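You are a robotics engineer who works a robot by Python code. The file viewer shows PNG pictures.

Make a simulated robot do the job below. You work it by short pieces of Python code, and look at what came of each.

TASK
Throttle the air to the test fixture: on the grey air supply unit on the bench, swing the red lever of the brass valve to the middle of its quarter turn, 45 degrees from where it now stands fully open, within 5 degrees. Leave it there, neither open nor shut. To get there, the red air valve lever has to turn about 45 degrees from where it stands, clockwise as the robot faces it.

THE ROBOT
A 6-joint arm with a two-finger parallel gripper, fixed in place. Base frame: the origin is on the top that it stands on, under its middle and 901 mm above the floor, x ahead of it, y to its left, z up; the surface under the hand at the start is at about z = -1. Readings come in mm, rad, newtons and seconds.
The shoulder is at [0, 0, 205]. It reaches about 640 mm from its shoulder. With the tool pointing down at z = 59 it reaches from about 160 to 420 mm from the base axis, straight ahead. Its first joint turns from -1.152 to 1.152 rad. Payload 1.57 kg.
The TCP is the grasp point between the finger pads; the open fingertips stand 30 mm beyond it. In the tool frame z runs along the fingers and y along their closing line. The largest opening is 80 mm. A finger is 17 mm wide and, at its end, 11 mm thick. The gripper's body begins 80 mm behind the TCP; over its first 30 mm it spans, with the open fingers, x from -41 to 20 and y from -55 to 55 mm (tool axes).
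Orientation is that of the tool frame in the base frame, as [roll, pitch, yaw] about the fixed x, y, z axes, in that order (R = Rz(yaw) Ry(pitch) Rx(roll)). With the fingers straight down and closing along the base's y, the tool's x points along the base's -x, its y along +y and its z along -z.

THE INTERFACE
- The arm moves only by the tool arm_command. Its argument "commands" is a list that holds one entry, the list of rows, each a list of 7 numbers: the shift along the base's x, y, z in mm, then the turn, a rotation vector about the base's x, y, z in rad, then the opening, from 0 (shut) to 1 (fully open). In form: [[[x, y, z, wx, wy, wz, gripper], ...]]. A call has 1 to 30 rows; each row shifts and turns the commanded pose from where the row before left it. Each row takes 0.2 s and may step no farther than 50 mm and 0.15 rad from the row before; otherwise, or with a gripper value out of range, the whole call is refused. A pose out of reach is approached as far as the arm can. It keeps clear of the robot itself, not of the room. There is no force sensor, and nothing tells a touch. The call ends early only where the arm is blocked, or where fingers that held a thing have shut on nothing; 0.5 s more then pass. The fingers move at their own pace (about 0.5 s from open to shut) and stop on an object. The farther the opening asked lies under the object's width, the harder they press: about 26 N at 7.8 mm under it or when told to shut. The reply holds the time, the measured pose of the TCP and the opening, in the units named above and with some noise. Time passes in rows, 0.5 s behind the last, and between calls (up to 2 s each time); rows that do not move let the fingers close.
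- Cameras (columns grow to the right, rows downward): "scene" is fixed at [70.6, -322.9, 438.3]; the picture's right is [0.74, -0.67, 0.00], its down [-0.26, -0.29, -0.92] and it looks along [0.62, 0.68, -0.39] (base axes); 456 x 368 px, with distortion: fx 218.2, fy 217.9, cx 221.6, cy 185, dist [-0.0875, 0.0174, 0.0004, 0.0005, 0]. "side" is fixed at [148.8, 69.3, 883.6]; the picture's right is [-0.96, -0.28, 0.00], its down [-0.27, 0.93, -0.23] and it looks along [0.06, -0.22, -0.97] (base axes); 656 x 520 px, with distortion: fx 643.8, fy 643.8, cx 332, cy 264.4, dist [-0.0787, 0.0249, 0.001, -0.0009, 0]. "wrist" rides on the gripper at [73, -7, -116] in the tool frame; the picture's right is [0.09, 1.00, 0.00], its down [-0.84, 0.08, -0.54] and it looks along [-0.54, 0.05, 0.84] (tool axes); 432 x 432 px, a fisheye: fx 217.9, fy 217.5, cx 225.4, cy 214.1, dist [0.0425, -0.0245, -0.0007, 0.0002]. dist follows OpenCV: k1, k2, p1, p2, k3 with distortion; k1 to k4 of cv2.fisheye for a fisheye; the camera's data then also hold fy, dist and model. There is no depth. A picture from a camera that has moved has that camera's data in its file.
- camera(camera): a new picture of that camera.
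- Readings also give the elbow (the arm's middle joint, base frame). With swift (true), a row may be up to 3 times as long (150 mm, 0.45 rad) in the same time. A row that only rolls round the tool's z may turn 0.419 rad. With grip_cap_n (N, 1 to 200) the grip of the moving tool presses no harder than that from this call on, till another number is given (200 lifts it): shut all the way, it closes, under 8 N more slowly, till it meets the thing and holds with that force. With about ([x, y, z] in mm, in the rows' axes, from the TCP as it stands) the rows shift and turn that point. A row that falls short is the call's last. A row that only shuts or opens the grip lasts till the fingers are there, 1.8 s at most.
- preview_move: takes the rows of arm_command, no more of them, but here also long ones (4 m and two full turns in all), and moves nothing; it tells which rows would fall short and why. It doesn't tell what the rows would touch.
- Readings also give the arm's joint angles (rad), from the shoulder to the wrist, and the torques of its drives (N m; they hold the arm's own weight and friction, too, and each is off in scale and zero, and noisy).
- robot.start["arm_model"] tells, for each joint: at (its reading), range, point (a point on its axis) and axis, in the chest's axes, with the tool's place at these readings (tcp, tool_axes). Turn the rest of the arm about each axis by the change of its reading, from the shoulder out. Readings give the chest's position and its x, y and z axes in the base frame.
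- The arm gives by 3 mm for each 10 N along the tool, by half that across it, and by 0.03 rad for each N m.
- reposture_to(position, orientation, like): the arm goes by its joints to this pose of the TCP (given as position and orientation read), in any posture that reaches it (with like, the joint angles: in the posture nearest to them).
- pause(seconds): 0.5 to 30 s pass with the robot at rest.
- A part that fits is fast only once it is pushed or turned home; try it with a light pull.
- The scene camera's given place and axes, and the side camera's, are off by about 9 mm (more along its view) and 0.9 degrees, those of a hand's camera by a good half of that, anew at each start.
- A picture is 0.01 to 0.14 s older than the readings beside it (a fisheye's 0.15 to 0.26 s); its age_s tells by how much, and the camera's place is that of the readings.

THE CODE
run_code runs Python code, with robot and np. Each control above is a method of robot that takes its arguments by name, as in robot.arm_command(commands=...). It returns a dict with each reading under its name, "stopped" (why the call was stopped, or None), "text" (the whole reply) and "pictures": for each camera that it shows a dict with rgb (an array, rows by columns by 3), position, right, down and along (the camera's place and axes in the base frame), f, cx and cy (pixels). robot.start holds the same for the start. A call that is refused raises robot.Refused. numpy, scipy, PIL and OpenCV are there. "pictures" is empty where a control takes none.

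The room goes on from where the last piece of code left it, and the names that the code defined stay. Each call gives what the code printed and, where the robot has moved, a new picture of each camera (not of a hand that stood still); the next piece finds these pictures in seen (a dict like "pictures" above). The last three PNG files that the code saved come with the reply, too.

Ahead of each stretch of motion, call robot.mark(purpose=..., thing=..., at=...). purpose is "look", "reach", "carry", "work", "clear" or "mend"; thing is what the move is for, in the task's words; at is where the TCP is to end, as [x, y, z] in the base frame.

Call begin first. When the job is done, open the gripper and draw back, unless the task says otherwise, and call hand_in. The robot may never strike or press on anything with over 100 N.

Request:
begin()

```text
The code runs in /workdir/runs/start0.
clock: 0.0
position: [195.5, -120.2, 275.5]
orientation: [3.141, -0.001, -3.14]
finger_gap: 79.9
joint angles: [0.375, 0.075, 0.0, 1.3, 0.0, 1.766, -0.377]
joint torques: [-0.32, -2.81, -0.03, -2.25, -0.45, 0.07, 0.0]
elbow: [38.2, -15.4, 429.0]
chest position: [0.2, -0.9, 204.9]
chest axes: [[1.0, 0.0004, 0.0], [-0.0004, 1.0, 0.0], [0.0, 0.0, 1.0]]
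at 0 s; pictures: scene, wrist, side
```

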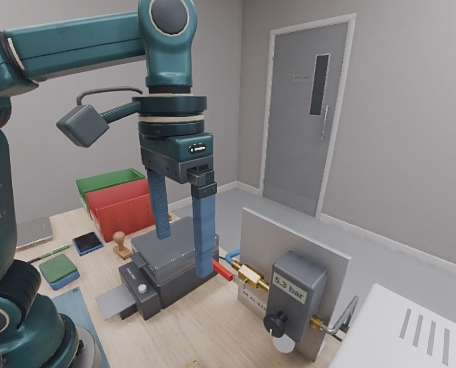

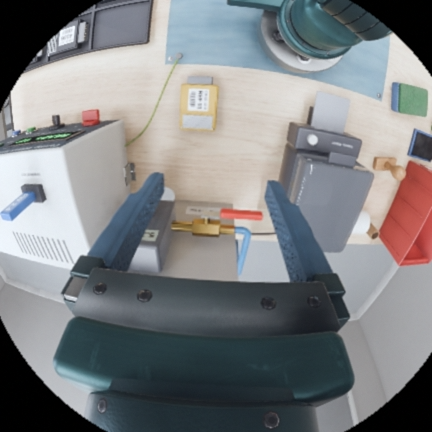

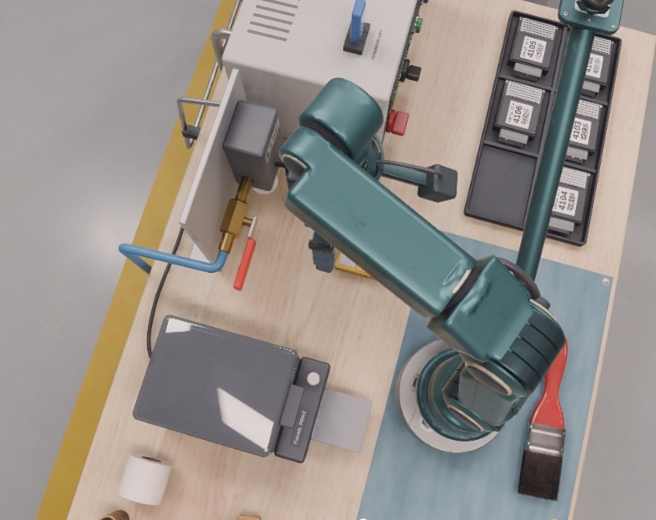

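```python
from PIL import Image
import cv2
S=robot.start
print({k:v for k,v in S.items() if k not in('pictures',)})
for n,p in S['pictures'].items():
    print(n,{k:v for k,v in p.items() if k!='rgb'})
def crop(p,box,s,name):
    im=Image.fromarray(np.asarray(p['rgb']).astype(np.uint8)).crop(box)
    im=im.resize((im.width*s,im.height*s),Image.BICUBIC); im.save(name)
P=S['pictures']
crop(P['scene'],(195,195,375,368),6,'a.png')
crop(P['side'],(170,150,300,310),7,'b.png')
crop(P['wrist'],(150,180,290,290),8,'c.png')
```

```text
{'stopped': None, 'text': 'clock: 0.0\nposition: [195.5, -120.2, 275.5]\norientation: [3.141, -0.001, -3.14]\nfinger_gap: 79.9\njoint angles: [0.375, 0.075, 0.0, 1.3, 0.0, 1.766, -0.377]\njoint torques: [-0.32, -2.81, -0.03, -2.25, -0.45, 0.07, 0.0]\nelbow: [38.2, -15.4, 429.0]\nchest position: [0.2, -0.9, 204.9]\nchest axes: [[1.0, 0.0004, 0.0], [-0.0004, 1.0, 0.0], [0.0, 0.0, 1.0]]', 'clock': 0.0, 'position': [195.5, -120.2, 275.5], 'orientation': [3.141, -0.001, -3.14], 'finger_gap': 79.9, 'joint angles': [0.375, 0.075, 0.0, 1.3, 0.0, 1.766, -0.377], 'joint torques': [-0.32, -2.81, -0.03, -2.25, -0.45, 0.07, 0.0], 'elbow': [38.2, -15.4, 429.0], 'chest position': [0.2, -0.9, 204.9], 'chest axes': [[1.0, 0.0004, 0.0], [-0.0004, 1.0, 0.0], [0.0, 0.0, 1.0]], 'arm_model': {'at': [0.37472, 0.07557, 0.0, 1.30097, -0.00052, 1.7654, -0.37612], 'range': [[-1.11701, 1.11701], [-1.46608, 2.05949], [0.0, 0.0], [0.03491, 2.56563], [-2.86234, 2.86234], [-2.00713, 2.00713], [-3.00197, 3.00197]], 'point': [[0.0, 0.0, -105.0], [0.0, 0.0, 0.0], [4.8, -1.9, 67.9], [37.7, -14.8, 224.4], [89.9, -35.4, 259.4], [195.1, -120.2, 284.8], [195.1, -120.2, 225.8]], 'axis': [[0.0, 0.0, -1.0], [0.366, 0.9306, 0.0], [0.0, 0.0, 0.0], [0.366, 0.9306, 0.0], [0.9131, -0.3591, 0.1932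], [0.3661, 0.9306, -0.0005], [-0.0004, -0.0004, -1.0]], 'slides': [False, False, False, False, False, False, False], 'tcp': [195.0, -120.3, 70.8], 'tool_axes': [[-1.0, -0.0013, 0.0004], [-0.0013, 1.0, -0.0004], [-0.0004, -0.0004, -1.0]]}}
scene {'position': array([  70.6, -322.9,  438.3]), 'right': array([ 0.7384, -0.6744,  0.    ]), 'down': array([-0.2606, -0.2853, -0.9223]), 'along': array([ 0.622 ,  0.681 , -0.3864]), 'f': 218.2, 'cx': 221.6, 'cy': 185.0, 'fy': 217.9, 'dist': array([-0.0875,  0.0174,  0.0004,  0.0005,  0.    ]), 'model': 'radial', 'age_s': 0.072}
wrist {'position': array([ 123.5, -125.6,  393.6]), 'right': array([-0.0939,  0.9956,  0.0012]), 'down': array([0.8367, 0.0783, 0.5421]), 'along': array([ 0.5397,  0.0519, -0.8403]), 'f': 217.9, 'cx': 225.4, 'cy': 214.1, 'fy': 217.5, 'dist': array([ 0.0425, -0.0245, -0.0007,  0.0002]), 'model': 'fisheye', 'age_s': 0.169}
side {'position': array([148.8,  69.3, 883.6]), 'right': array([-0.9609, -0.2767,  0.    ]), 'down': array([-0.2691,  0.9344, -0.2332]), 'along': array([ 0.0645, -0.2241, -0.9724]), 'f': 643.8, 'cx': 332.0, 'cy': 264.4, 'fy': 643.8, 'dist': array([-0.0787,  0.0249,  0.001 , -0.0009,  0.    ]), 'model': 'radial', 'age_s': 0.081}
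at 0 s; pictures: a.png, b.png, c.png
```

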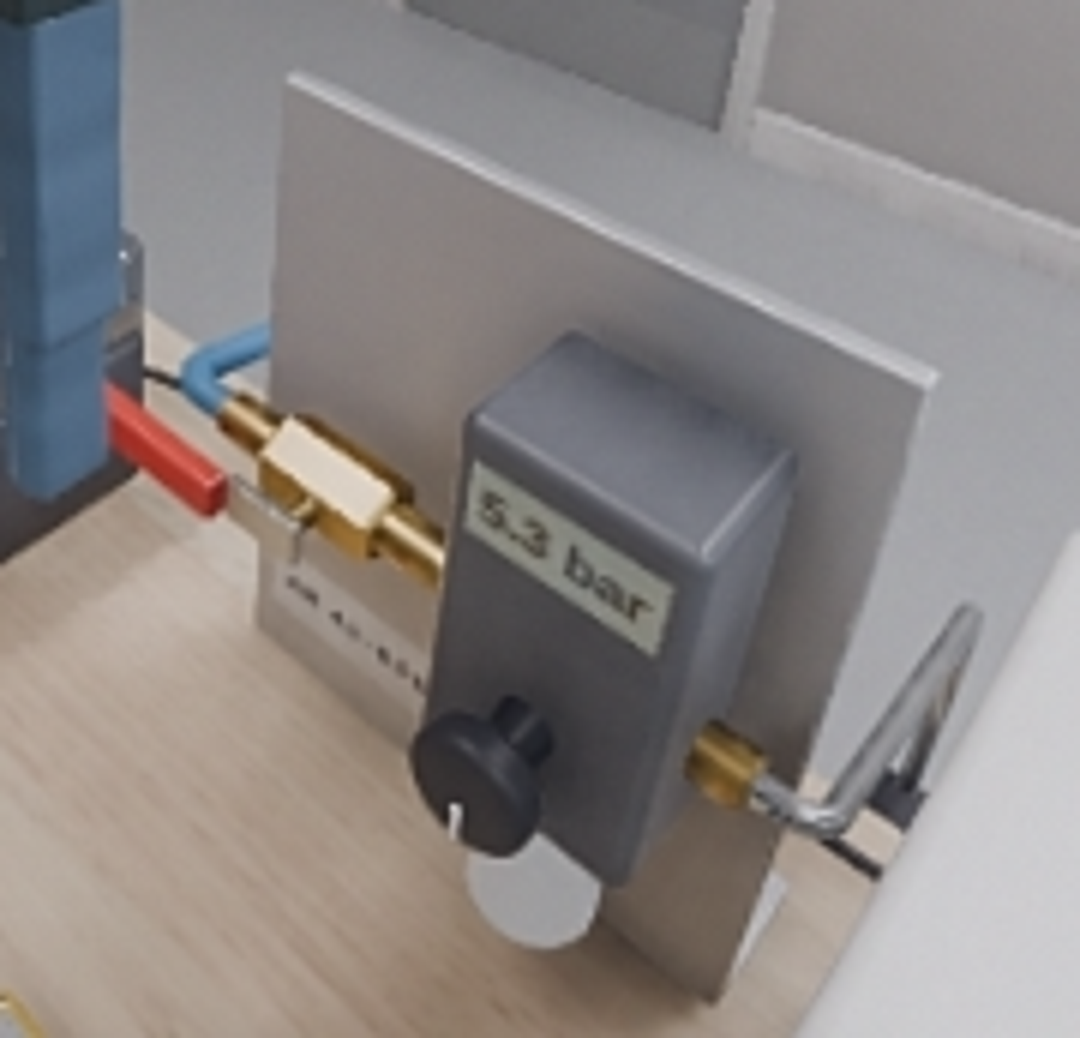

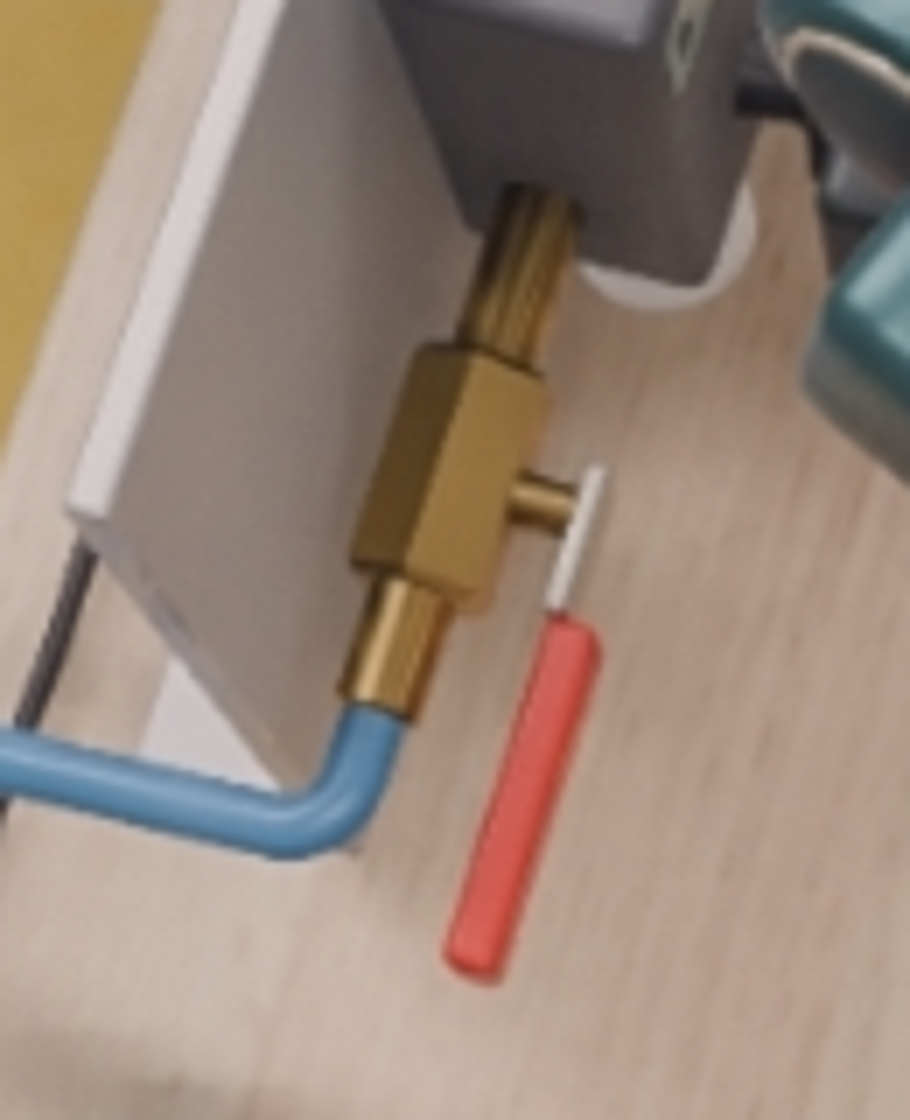

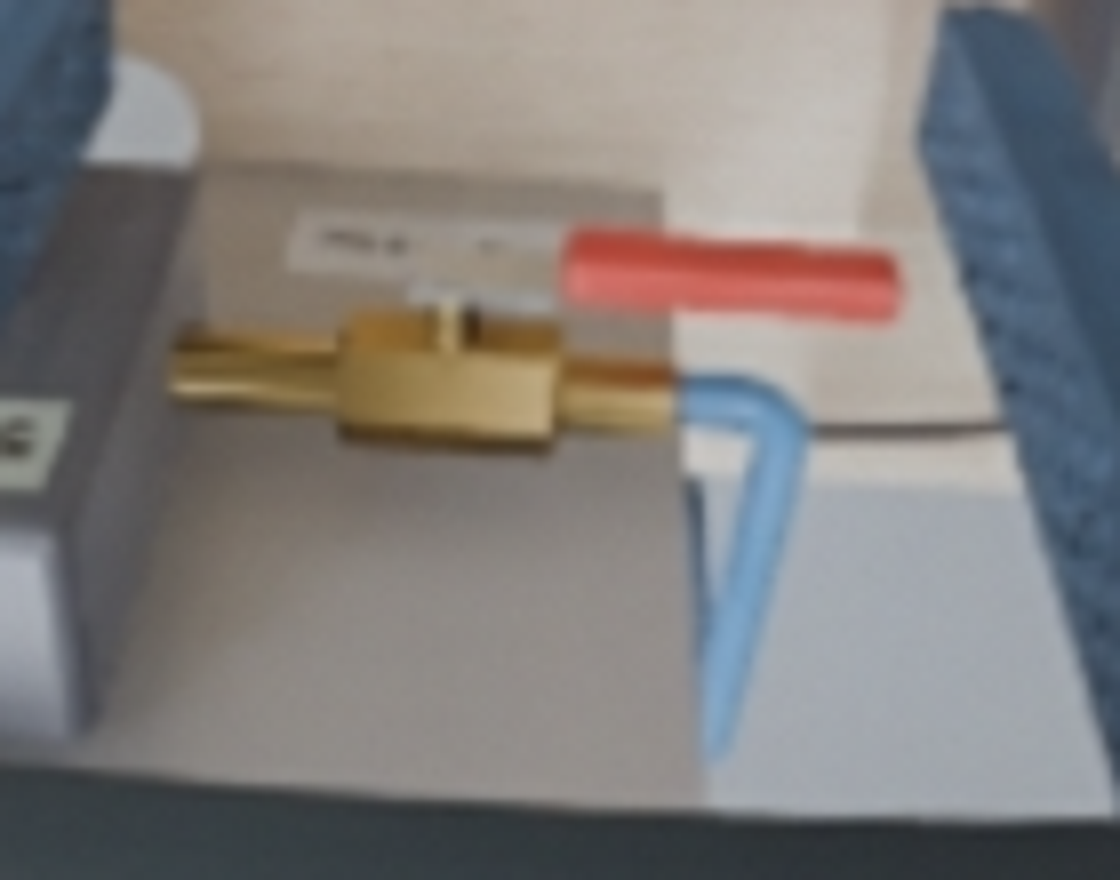

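```python
from scipy.spatial.transform import Rotation as Rot
def K(p): return np.array([[p['f'],0,p['cx']],[0,p['fy'],p['cy']],[0,0,1.]])
def Rc(p): return np.array([p['right'],p['down'],p['along']]).T
def ray(p,uv):
    a=np.array(uv,float).reshape(1,1,2)
    if p['model']=='fisheye': n=cv2.fisheye.undistortPoints(a,K(p),np.array(p['dist']))
    else: n=cv2.undistortPoints(a,K(p),np.array(p['dist']))
    d=Rc(p)@np.array([n[0,0,0],n[0,0,1],1]); return np.array(p['position'],float),d/np.linalg.norm(d)
def proj(p,X):
    X=np.atleast_2d(X).astype(float); c=(X-p['position'])@Rc(p)
    if p['model']=='fisheye': u,_=cv2.fisheye.projectPoints(c.reshape(-1,1,3),np.zeros(3),np.zeros(3),K(p),np.array(p['dist']))
    else: u,_=cv2.projectPoints(c,np.zeros(3),np.zeros(3),K(p),np.array(p['dist']))
    return u.reshape(-1,2)
def tri(obs):
    A=np.zeros((3,3));b=np.zeros(3);rs=[ray(p,uv) for p,uv in obs]
    for o,d in rs:
        M=np.eye(3)-np.outer(d,d);A+=M;b+=M@o
    X=np.linalg.solve(A,b)
    return X.round(1),[round(np.linalg.norm(np.cross(X-o,d)),1) for o,d in rs]
def onz(p,uv,z):
    o,d=ray(p,uv);return (o+d*(z-o[2])/d[2]).round(1)
sc=lambda x,y:(P['scene'],(195+x/6-.5,195+y/6-.5))
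si=lambda x,y:(P['side'],(170+x/7-.5,150+y/7-.5))
wr=lambda x,y:(P['wrist'],(150+x/8-.5,180+y/8-.5))
print('red inner',tri([sc(215,492),si(572,630),wr(565,268)]))
print('red outer',tri([si(472,968),wr(900,287)]))
print('pivot',tri([sc(283,527),si(582,510),wr(455,270)]))
print('valve c',tri([sc(335,485),si(450,480),wr(450,380)]))
print('hose start',tri([sc(228,410),si(378,705),wr(678,397)]))
print('panel top left',tri([sc(292,80),si(88,515)]))
print('panel bot left',tri([sc(258,625),si(285,790),wr(663,192)]))
print('reg top left front',tri([sc(470,415),si(650,40),wr(65,530)]))
for z in(80,90,100,110): print(z,onz(*si(572,630),z),onz(*si(472,968),z),onz(*si(582,510),z))
crop(P['side'],(0,0,656,520),2,'a.png');crop(P['scene'],(0,0,456,368),3,'b.png');crop(P['wrist'],(0,0,432,432),3,'c.png')
```

```text
red inner (array([ 297.7, -110.4,  120.5]), [np.float64(7.9), np.float64(6.1), np.float64(6.3)])
red outer (array([305.2, -49.3, 105.6]), [np.float64(0.4), np.float64(0.4)])
pivot (array([ 303.8, -132.2,  116.9]), [np.float64(6.3), np.float64(5.7), np.float64(5.2)])
valve c (array([ 329. , -131.6,  116.8]), [np.float64(6.2), np.float64(5.0), np.float64(5.5)])
hose start (array([326.4, -87. , 120.2]), [np.float64(7.5), np.float64(5.8), np.float64(5.3)])
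panel top left (array([354.2, -77.8, 235.4]), [np.float64(2.5), np.float64(2.5)])
panel bot left (array([360. , -85. , -11.8]), [np.float64(15.3), np.float64(17.4), np.float64(5.0)])
reg top left front (array([ 302.7, -188.9,  200.6]), [np.float64(2.8), np.float64(3.2), np.float64(2.9)])
80 [ 312.  -118.8   80. ] [310.  -52.9  80. ] [ 317.3 -141.5   80. ]
90 [ 310.  -116.5   90. ] [308.  -51.4  90. ] [ 315.2 -138.9   90. ]
100 [ 307.9 -114.2  100. ] [306.  -49.9 100. ] [ 313.1 -136.3  100. ]
110 [ 305.9 -111.8  110. ] [304.  -48.4 110. ] [ 311.  -133.6  110. ]
at 0 s; pictures: a.png, b.png, c.png
```

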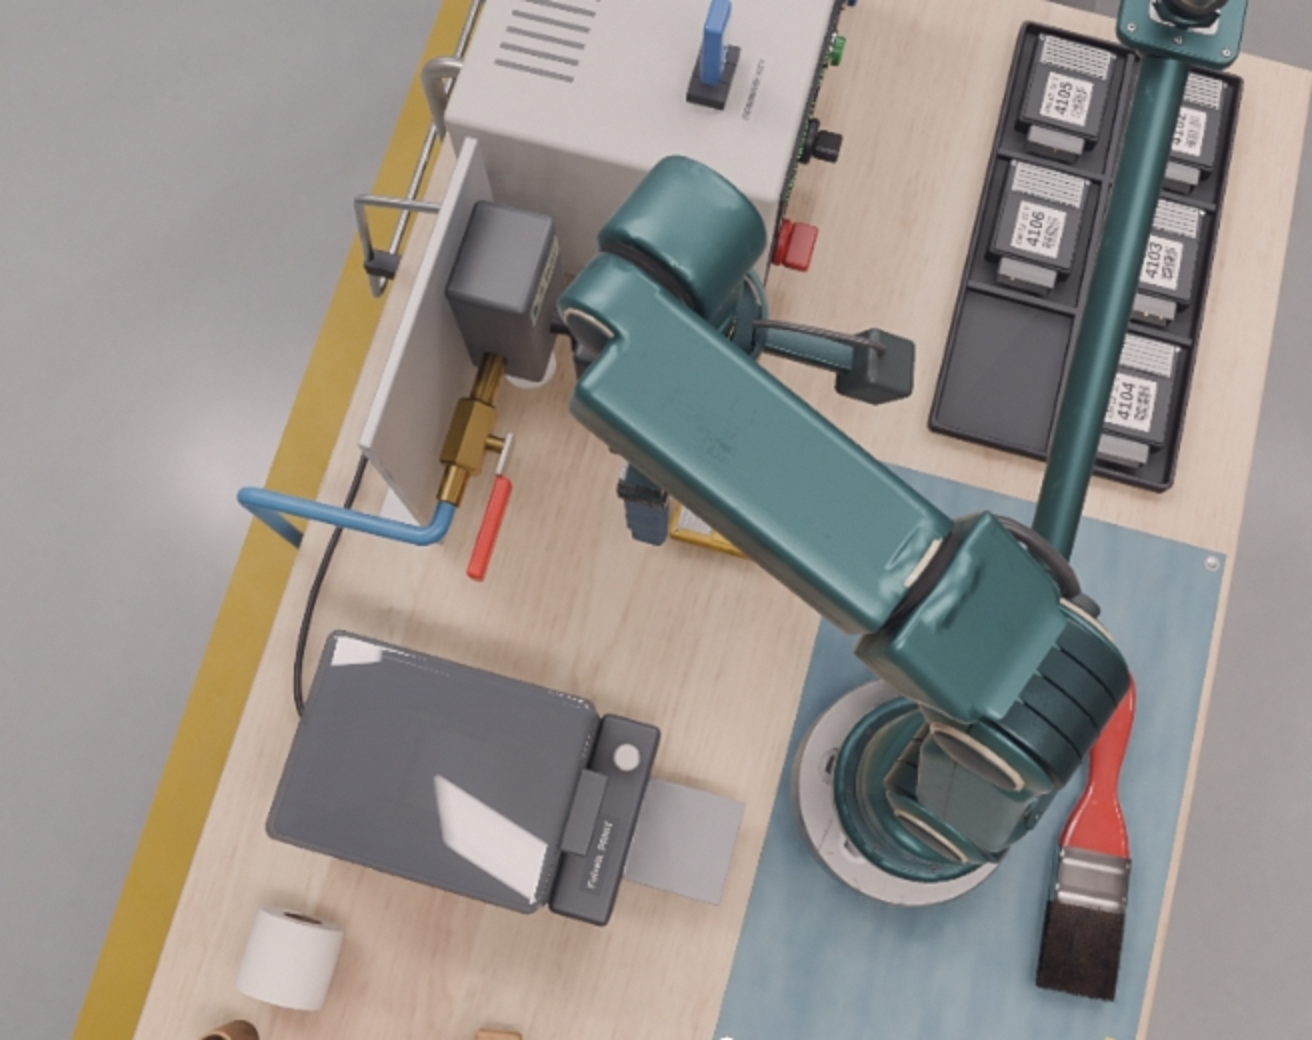

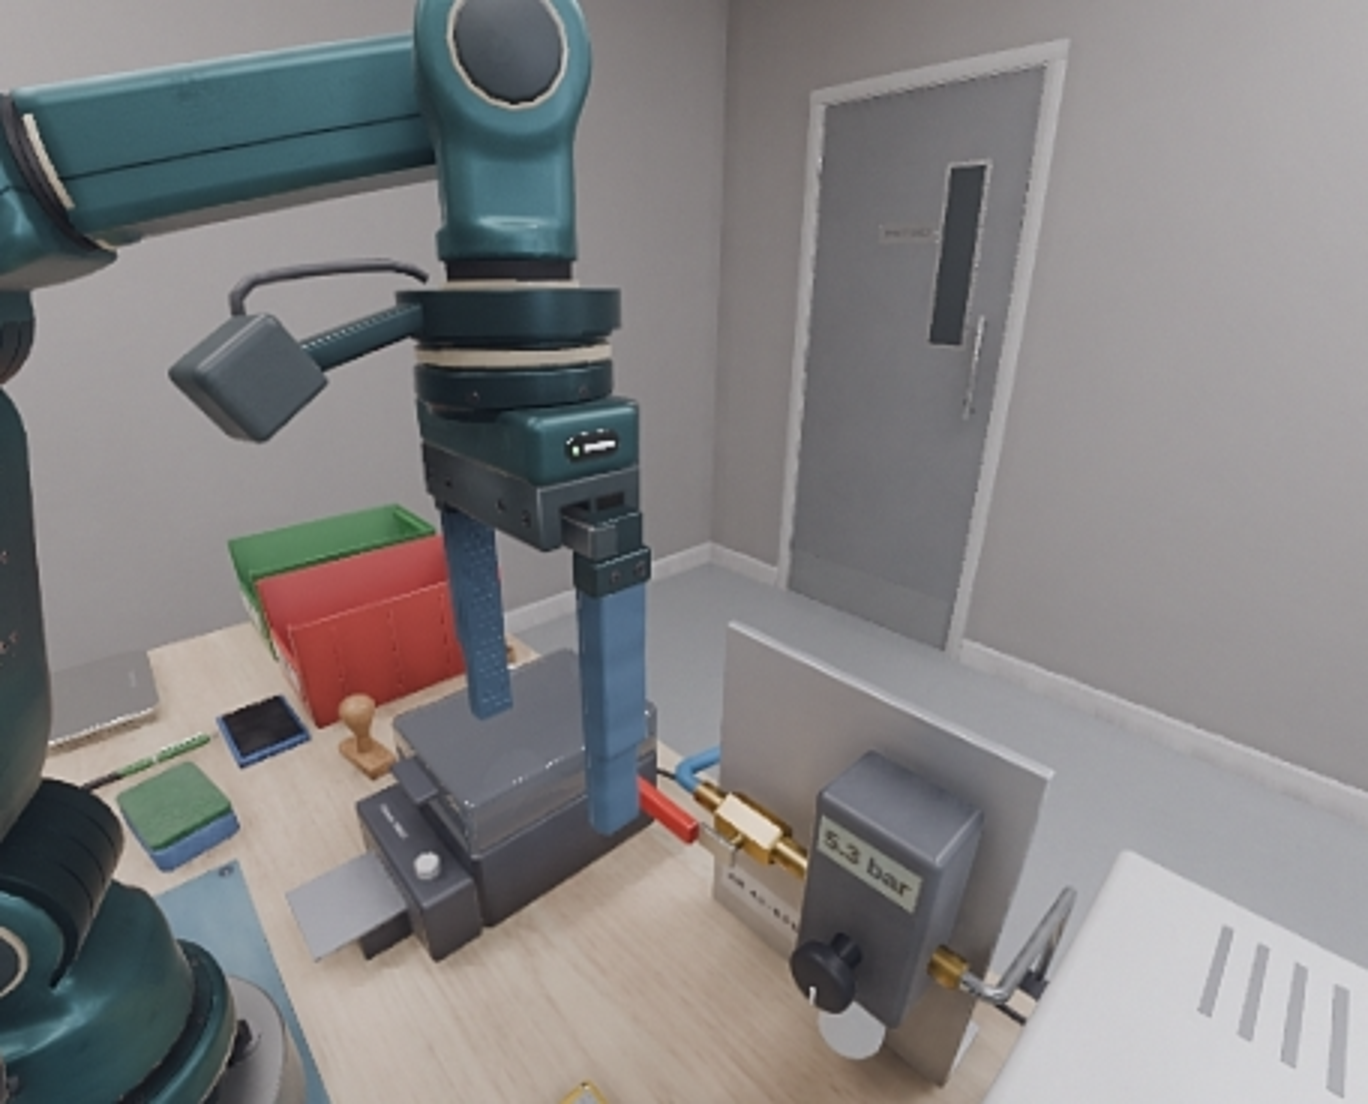

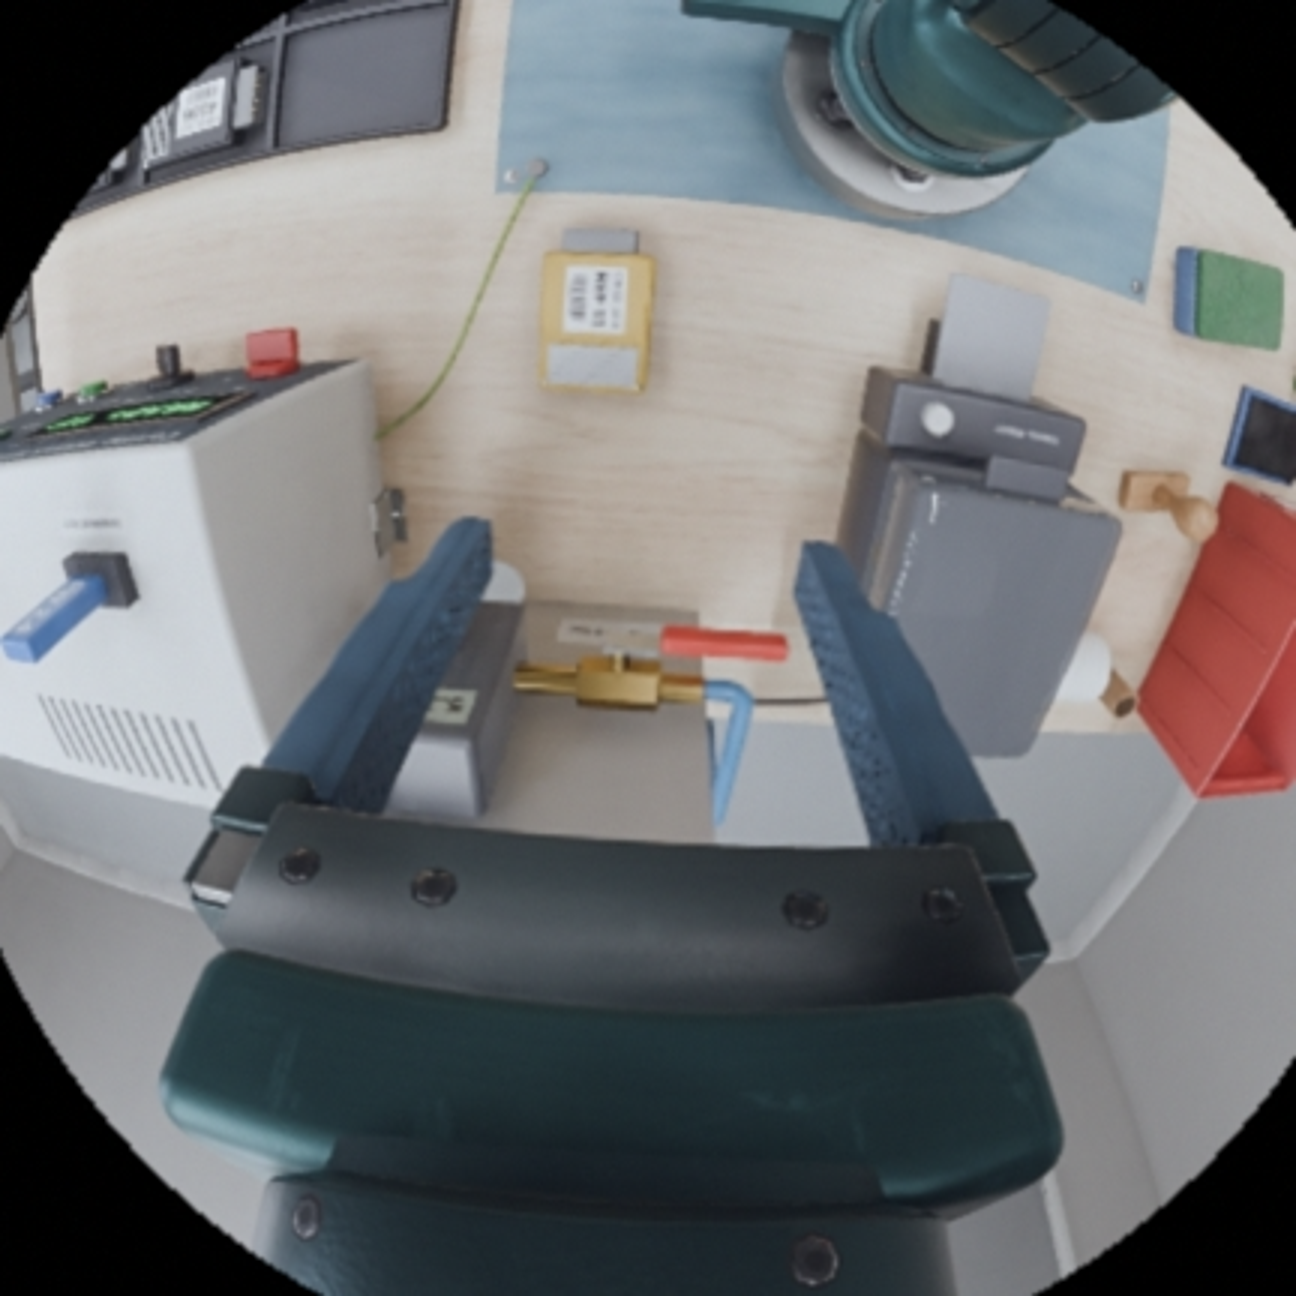

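```python
def avg(cam,n=5):
    ps=[robot.camera(camera=cam)['pictures'][cam] for _ in range(n)]
    p=dict(ps[-1]); p['rgb']=np.mean([q['rgb'] for q in ps],0)
    for k in('position','right','down','along'): p[k]=np.mean([q[k] for q in ps],0)
    return p
r=robot.camera(camera='wrist'); print(r['text'],r.keys())
P0={c:avg(c) for c in('scene','side','wrist')}
from PIL import ImageDraw
def gcrop(p,box,s,name,step=10,pts=None):
    im=Image.fromarray(np.clip(np.asarray(p['rgb']),0,255).astype(np.uint8)).crop(box)
    im=im.resize((im.width*s,im.height*s),Image.LANCZOS); d=ImageDraw.Draw(im)
    if pts is not None:
        for u,v in pts:
            x=(u+.5-box[0])*s;y=(v+.5-box[1])*s; d.ellipse([x-2,y-2,x+2,y+2],fill=(0,255,0))
    im.save(name)
gcrop(P0['scene'],(30,200,230,368),6,'a.png')
gcrop(P0['side'],(120,290,420,520),4,'b.png')
gcrop(P0['wrist'],(260,60,432,270),6,'c.png')
```

```text
taken dict_keys(['stopped', 'text', 'taken', 'pictures'])
at 0 s; pictures: a.png, b.png, c.png
```

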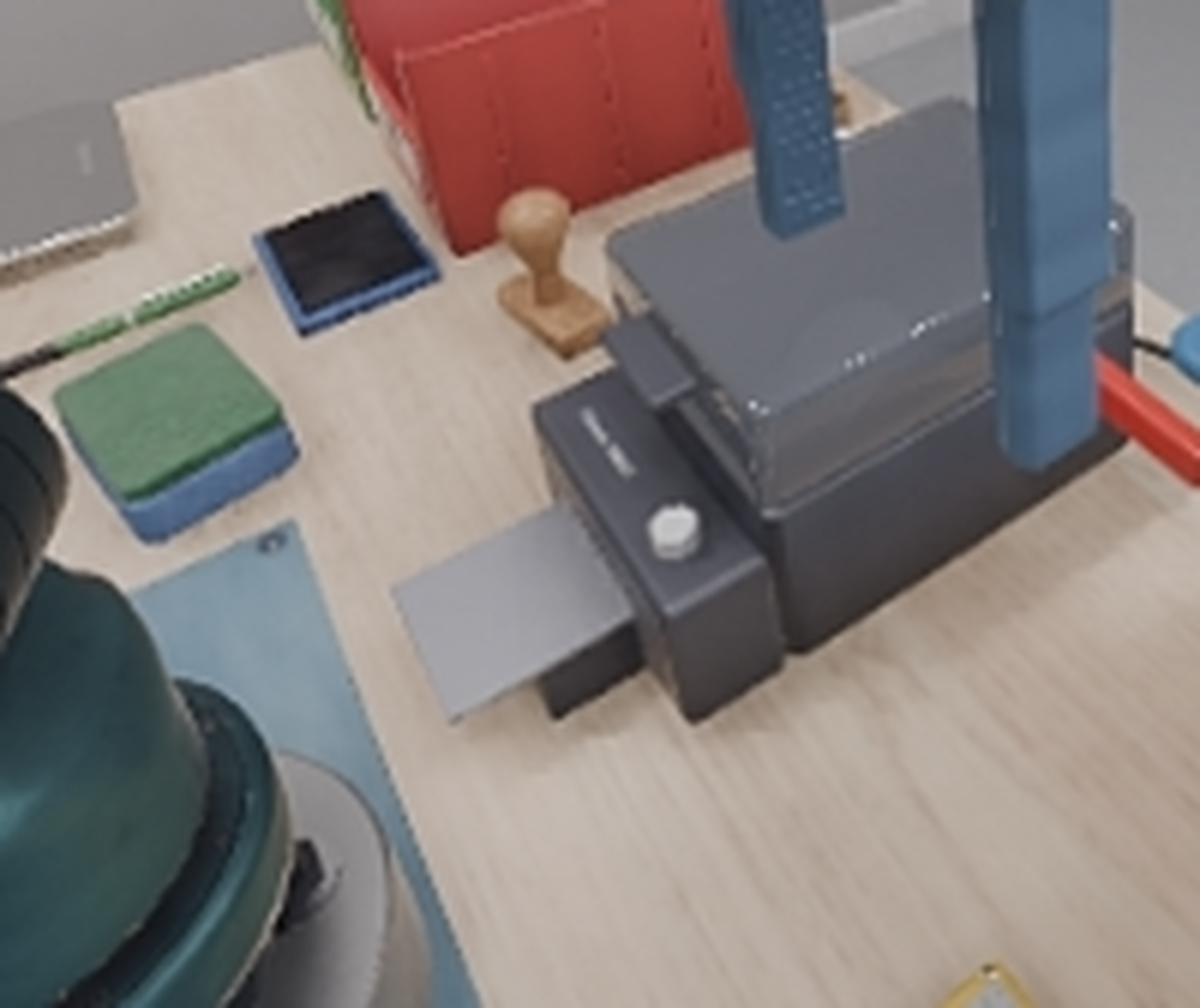

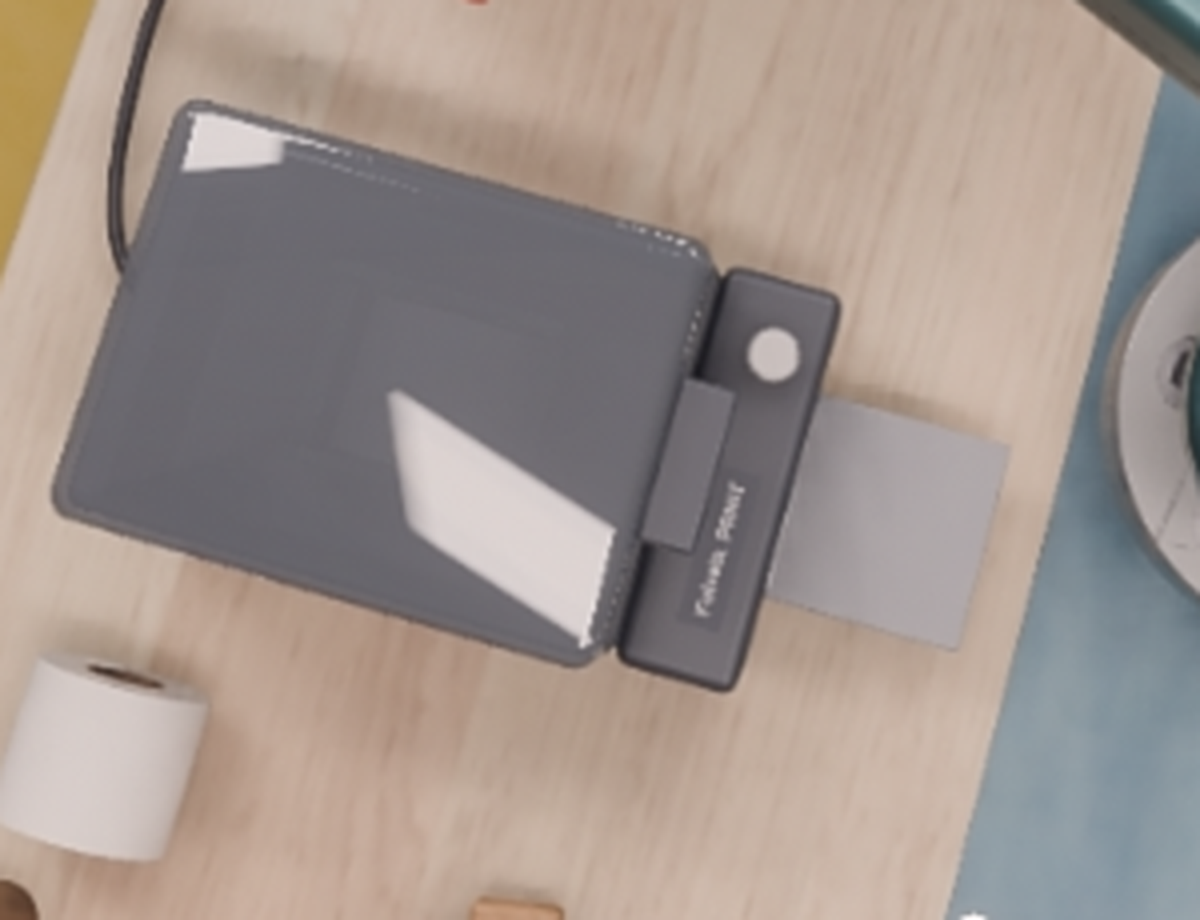

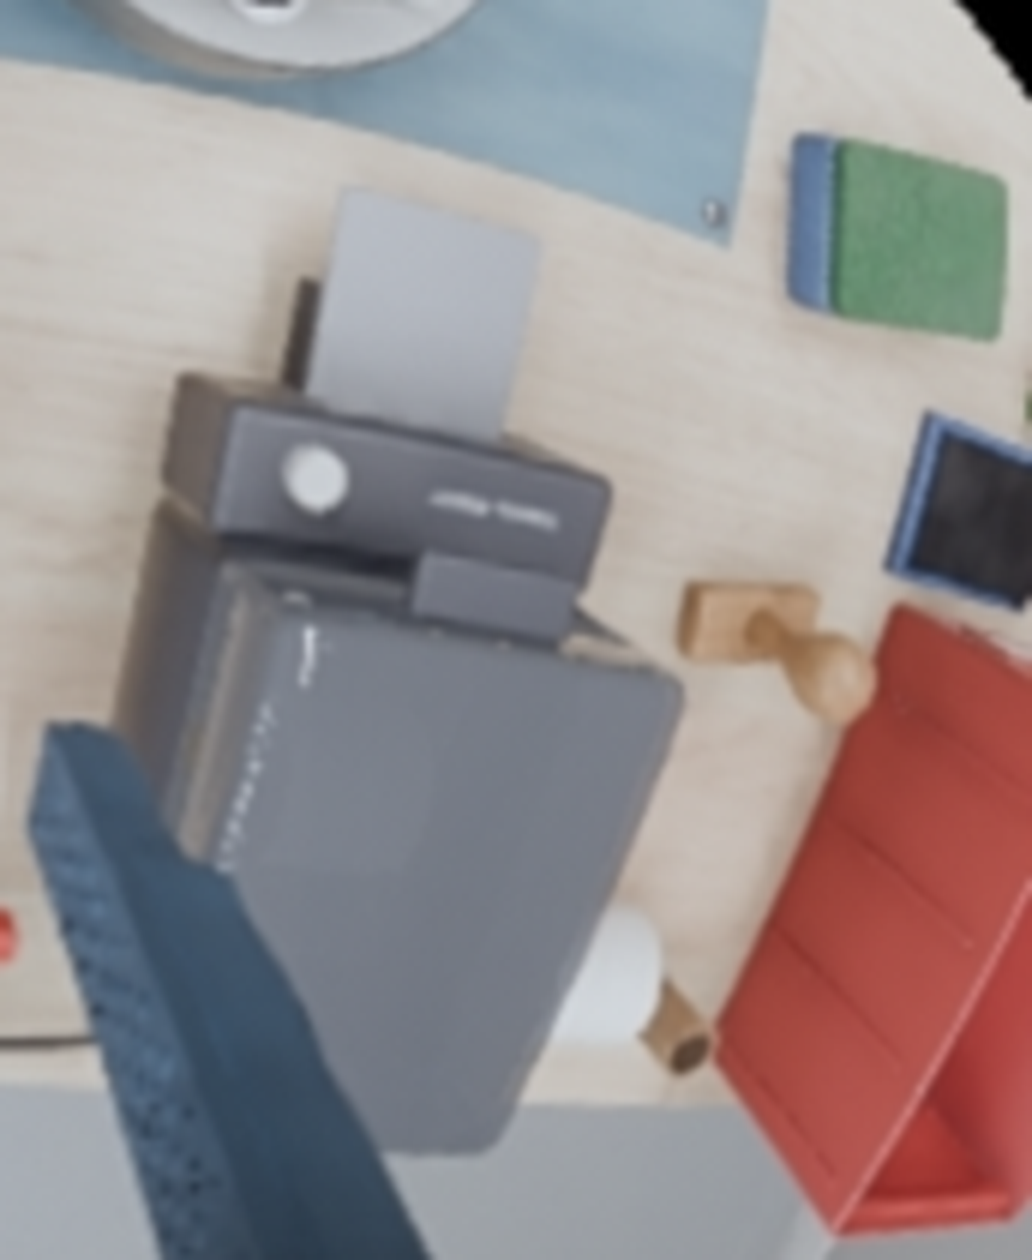

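```python
gcrop(P0['scene'],(130,150,250,290),8,'a.png')
gcrop(P0['side'],(280,90,520,300),5,'b.png')
gcrop(P0['wrist'],(50,20,310,220),5,'c.png')
```

```text
at 0 s; pictures: a.png, b.png, c.png
```

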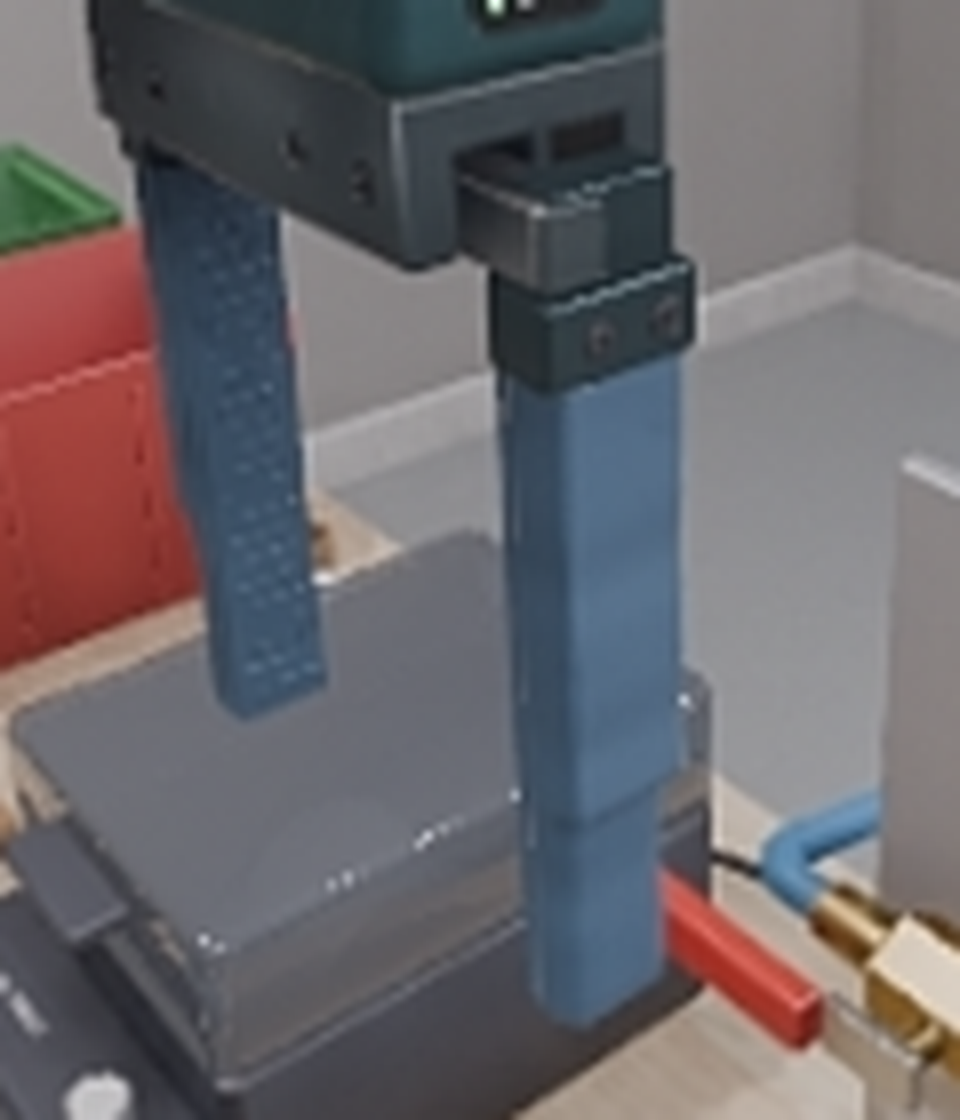

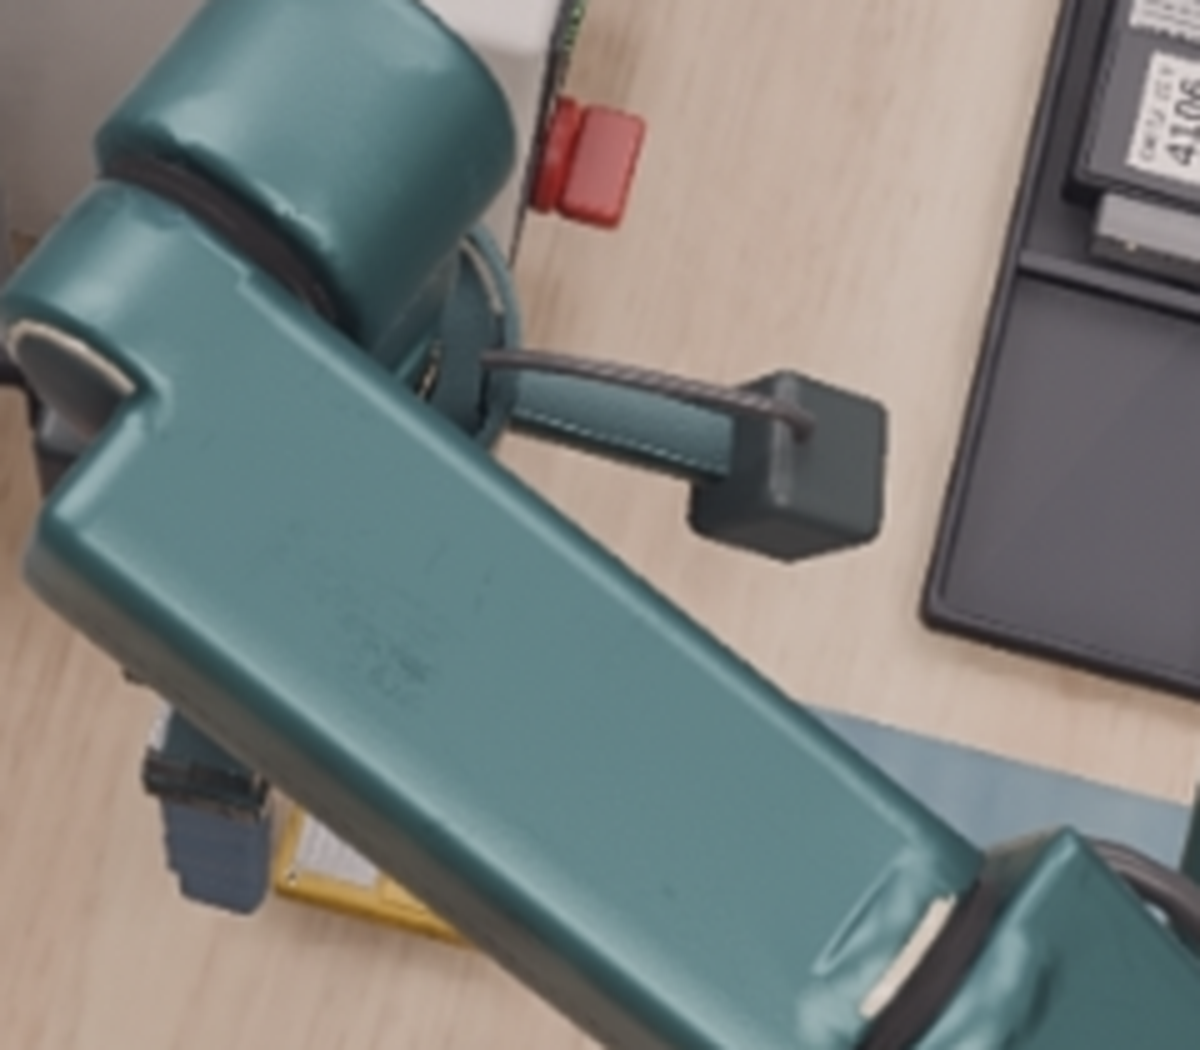

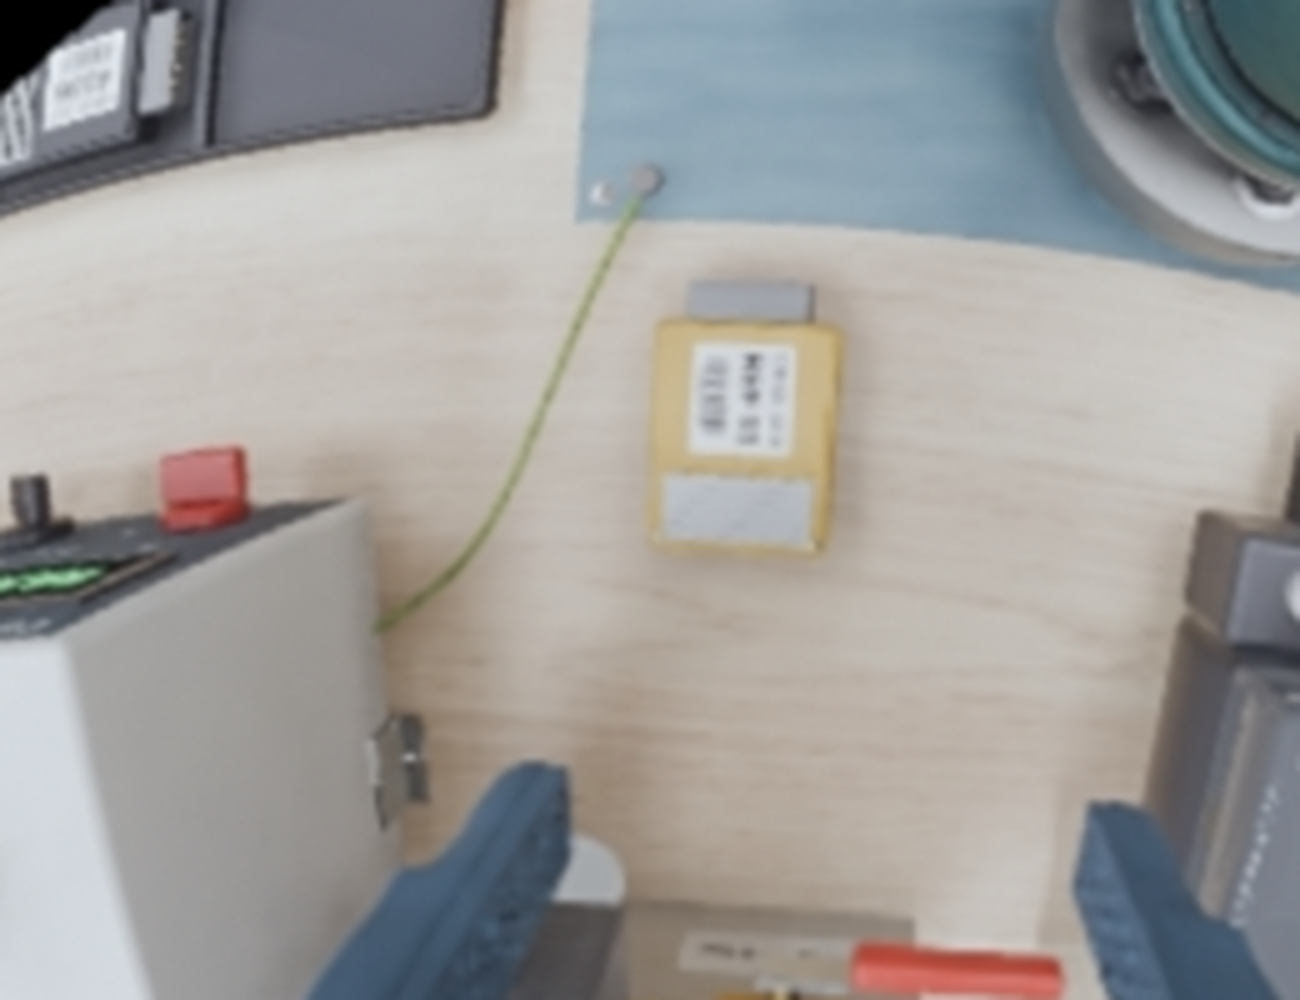

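```python
from scipy.optimize import least_squares
np.set_printoptions(suppress=True,precision=3)
def mk(cam,p,x0,y0,s): return lambda x,y:(cam,p,(x0+x/s-.5,y0+y/s-.5))
sA=mk('scene',P0['scene'],195,195,6); dA=mk('side',P0['side'],170,150,7); wA=mk('wrist',P0['wrist'],150,180,8)
sB=mk('scene',P0['scene'],30,200,6); dB=mk('side',P0['side'],120,290,4); wB=mk('wrist',P0['wrist'],260,60,6)
sC=mk('scene',P0['scene'],130,150,8); dC=mk('side',P0['side'],280,90,5); wC=mk('wrist',P0['wrist'],50,20,5)
sF=mk('scene',P0['scene'],0,0,3); dF=mk('side',P0['side'],0,0,2); wF=mk('wrist',P0['wrist'],0,0,3)
T0=np.array(S['position']);R0=Rot.from_euler('xyz',S['orientation']).as_matrix()
tl=lambda v:T0+R0@np.array(v,float)
N=np.nan
pts={ # name:(obs, prior xyz, sigma)
'red_in':([sA(218,494),dA(572,630),wA(565,268)],None),
'red_out':([dA(472,968),wA(900,287)],None),
'hose0':([sA(228,410),dA(378,705),wA(678,397)],None),
'pan_tl':([sA(290,78),dA(103,517)],None),
'pan_tr':([sA(928,388),dF(477,141)],None),
'pan_bl':([sA(258,628),dA(285,790),wA(663,192)],([N,N,-1],3)),
'btn':([sB(674,525),dB(773,354),wB(317,478)],None),
'tray1':([sB(452,722),dB(1008,446),wB(343,186)],None),
'tray2':([sB(391,589),dB(957,651),wB(541,236)],None),
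'matc':([sB(294,519),wB(730,247)],([N,N,0],1)),
'stud':([sB(272,541),dB(973,922),wB(713,212)],([N,N,2],1.5)),
'prb':([sB(694,724),wB(180,372)],([N,N,-1],1.5)),
'tab1':([sB(655,406),dB(735,391),wB(425,553)],None),
'tab2':([sB(603,333),dB(690,550),wB(580,578)],None),
'stamp':([sB(534,220),wB(833,680)],None),
'redbin':([sB(457,256),wB(897,603)],([N,N,-1],2)),
'trayc':([dC(925,622),wC(490,113)],None),
'redsw':([dC(618,228),wC(243,447)],None),
'redsw2':([dC(646,118),wC(162,456)],None),
'yel':([sB(992,962),dC(277,885),wC(822,553)],None),
'fL1':([sC(243,720),wC(1090,802)],(tl([8.5,40,30]),1)),
'fL2':([sC(328,686),wC(1074,885)],(tl([-8.5,40,30]),1)),
'fR1':([sC(535,1003),wC(567,766)],(tl([8.5,-40,30]),1)),
'fR2':([wC(572,850)],(tl([-8.5,-40,30]),1)),
'fLo':([dC(217,906)],(tl([0,51,30]),1.5)),
'scr1':([sC(362,186),wF(298,865)],None),
'scr2':([sC(294,147),wF(433,886)],None),
'scr3':([sC(156,86),wF(805,909)],None),
}
CAMS=['scene','side','wrist']
def corr(p,c):
    q=dict(p);R=Rc(p);U,_,V=np.linalg.svd(R);R=U@V
    q['position']=np.array(p['position'])+R@c[:3];R=R@Rot.from_rotvec(c[3:]).as_matrix()
    q['right'],q['down'],q['along']=R.T;return q
def BA(pts,verbose=True):
    names=list(pts);X0=[]
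    for n in names:
        o,pr=pts[n]
        X0.append(tri([(p,uv) for _,p,uv in o])[0] if len(o)>1 else np.array(pr[0]))
    sg=np.array([[5,5,9,.01,.01,.01]]*2+[[3,3,5,.006,.006,.006]])
    def res(x,rep=False):
        C=x[:18].reshape(3,6)*sg;X=x[18:].reshape(-1,3);r=[x[:18]];cache={}
        for n,Xi in zip(names,X):
            o,pr=pts[n];e=[]
            for c,p,uv in o:
                if id(p) not in cache: cache[id(p)]=corr(p,C[CAMS.index(c)])
                e.append(proj(cache[id(p)],Xi)[0]-uv)
            r+= [k/.5 for k in e]
            if pr is not None: r.append(np.nan_to_num((Xi-np.array(pr[0]))/pr[1]))
            if rep: print(n,Xi.round(1),np.round(e,1).tolist())
        return np.concatenate(r)
    s=least_squares(res,np.r_[np.zeros(18),np.ravel(X0)],loss='soft_l1',f_scale=1.5)
    if verbose: res(s.x,True)
    C=s.x[:18].reshape(3,6)*sg;print(C)
    return dict(zip(CAMS,C)),dict(zip(names,s.x[18:].reshape(-1,3)))
C,X=BA(pts)
def ctri(obs): return tri([(corr(p,C[c]),uv) for c,p,uv in obs])
print('pivot',ctri([sA(283,527),dA(582,510),wA(455,270)]))
print('valve',ctri([sA(335,485),dA(450,480),wA(450,380)]))
print('printer top',ctri([sB(765,415),dB(700,248),wB(280,605)]),ctri([sB(1125,205),dB(185,105)]))
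```

```text
red_in [ 298.3 -108.8  126.9] [[0.3, 0.2], [0.2, -0.2], [0.7, 0.1]]
red_out [296.3 -46.9 127.7] [[0.1, 0.1], [-0.1, 0.1]]
hose0 [325.7 -85.8 128. ] [[0.5, -0.1], [0.2, 0.4], [-0.2, 0.1]]
pan_tl [348.9 -79.9 238.4] [[-0.4, 0.1], [-0.1, -0.2]]
pan_tr [ 350.7 -264.   238.9] [[-0.5, 0.2], [-0.1, -0.5]]
pan_bl [363.5 -82.2  -6.8] [[3.3, -0.5], [2.2, 7.4], [-0.8, 2.2]]
btn [182.6  26.2  68.9] [[-0.0, 0.2], [-0.1, -0.1], [0.3, -0.0]]
tray1 [103.1  31.8  31. ] [[-0.2, -0.0], [-0.3, -0.1], [-0.0, -0.2]]
tray2 [101.6  98.   30.8] [[-0.3, 0.1], [-0.2, -0.1], [0.1, -0.1]]
matc [ 81.2 191.8  -0.2] [[-0.1, -0.4], [-0.3, -0.1]]
stud [ 71.8 179.7   2.6] [[0.0, 0.1], [-0.1, 0.1], [-0.1, -0.1]]
prb [169.8   4.5  -0.3] [[0.2, 0.4], [0.3, 0.1]]
tab1 [188.7  41.7 107.6] [[0.0, -0.2], [-0.0, 0.0], [-0.1, -0.2]]
tab2 [188.   89.2 106.9] [[-0.5, 0.0], [0.1, 0.1], [-0.4, 0.5]]
stamp [209.9 245.8  58.4] [[0.3, -0.1], [0.1, -0.2]]
redbin [186.9 330.5  -1.2] [[0.0, -0.2], [-0.1, -0.1]]
trayc [  39.8 -265.3  -15.8] [[0.0, -0.1], [0.1, 0.0]]
redsw [ 156.8 -323.    62.1] [[-0.1, 0.0], [-0.1, -0.1]]
redsw2 [ 157.6 -359.4   58.2] [[-0.1, 0.0], [-0.1, -0.1]]
yel [ 198.4 -130.    17. ] [[0.1, 0.0], [-0.2, -0.5], [0.7, -0.4]]
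fL1 [187.1 -79.8 246. ] [[0.2, 0.1], [-0.0, -0.1]]
fL2 [202.7 -79.5 245.3] [[-0.3, 0.3], [-0.2, 0.5]]
fR1 [ 188.1 -160.8  245.4] [[0.1, -0.4], [0.1, -0.4]]
fR2 [ 203.3 -160.7  245.3] [[0.1, 0.1]]
fLo [196.  -69.9 245.7] [[0.0, 0.1]]
scr1 [ 175.2 -152.3  363.6] [[0.1, -0.3], [0.0, -0.1]]
scr2 [ 174.9 -137.3  363.7] [[-0.2, 0.4], [-0.0, 0.1]]
scr3 [ 175.  -101.3  363.1] [[0.0, -0.1], [-0.0, -0.0]]
[[ 1.854  3.024 23.568  0.001  0.003 -0.022]
 [-1.987 -2.575  8.385 -0.003  0.006 -0.002]
 [ 6.97   2.158 -4.985 -0.007 -0.001  0.001]]
pivot (array([ 303. , -129.9,  125.9]), [np.float64(1.1), np.float64(0.5), np.float64(1.6)])
valve (array([ 327.1, -129.2,  126.4]), [np.float64(0.5), np.float64(0.7), np.float64(1.0)])
printer top (array([209.1,   4.7, 115.9]), [np.float64(2.3), np.float64(1.0), np.float64(3.2)]) (array([367. ,   8.2, 126.1]), [np.float64(0.2), np.float64(0.2)])
at 0 s; pictures: none, as the robot has not moved
```

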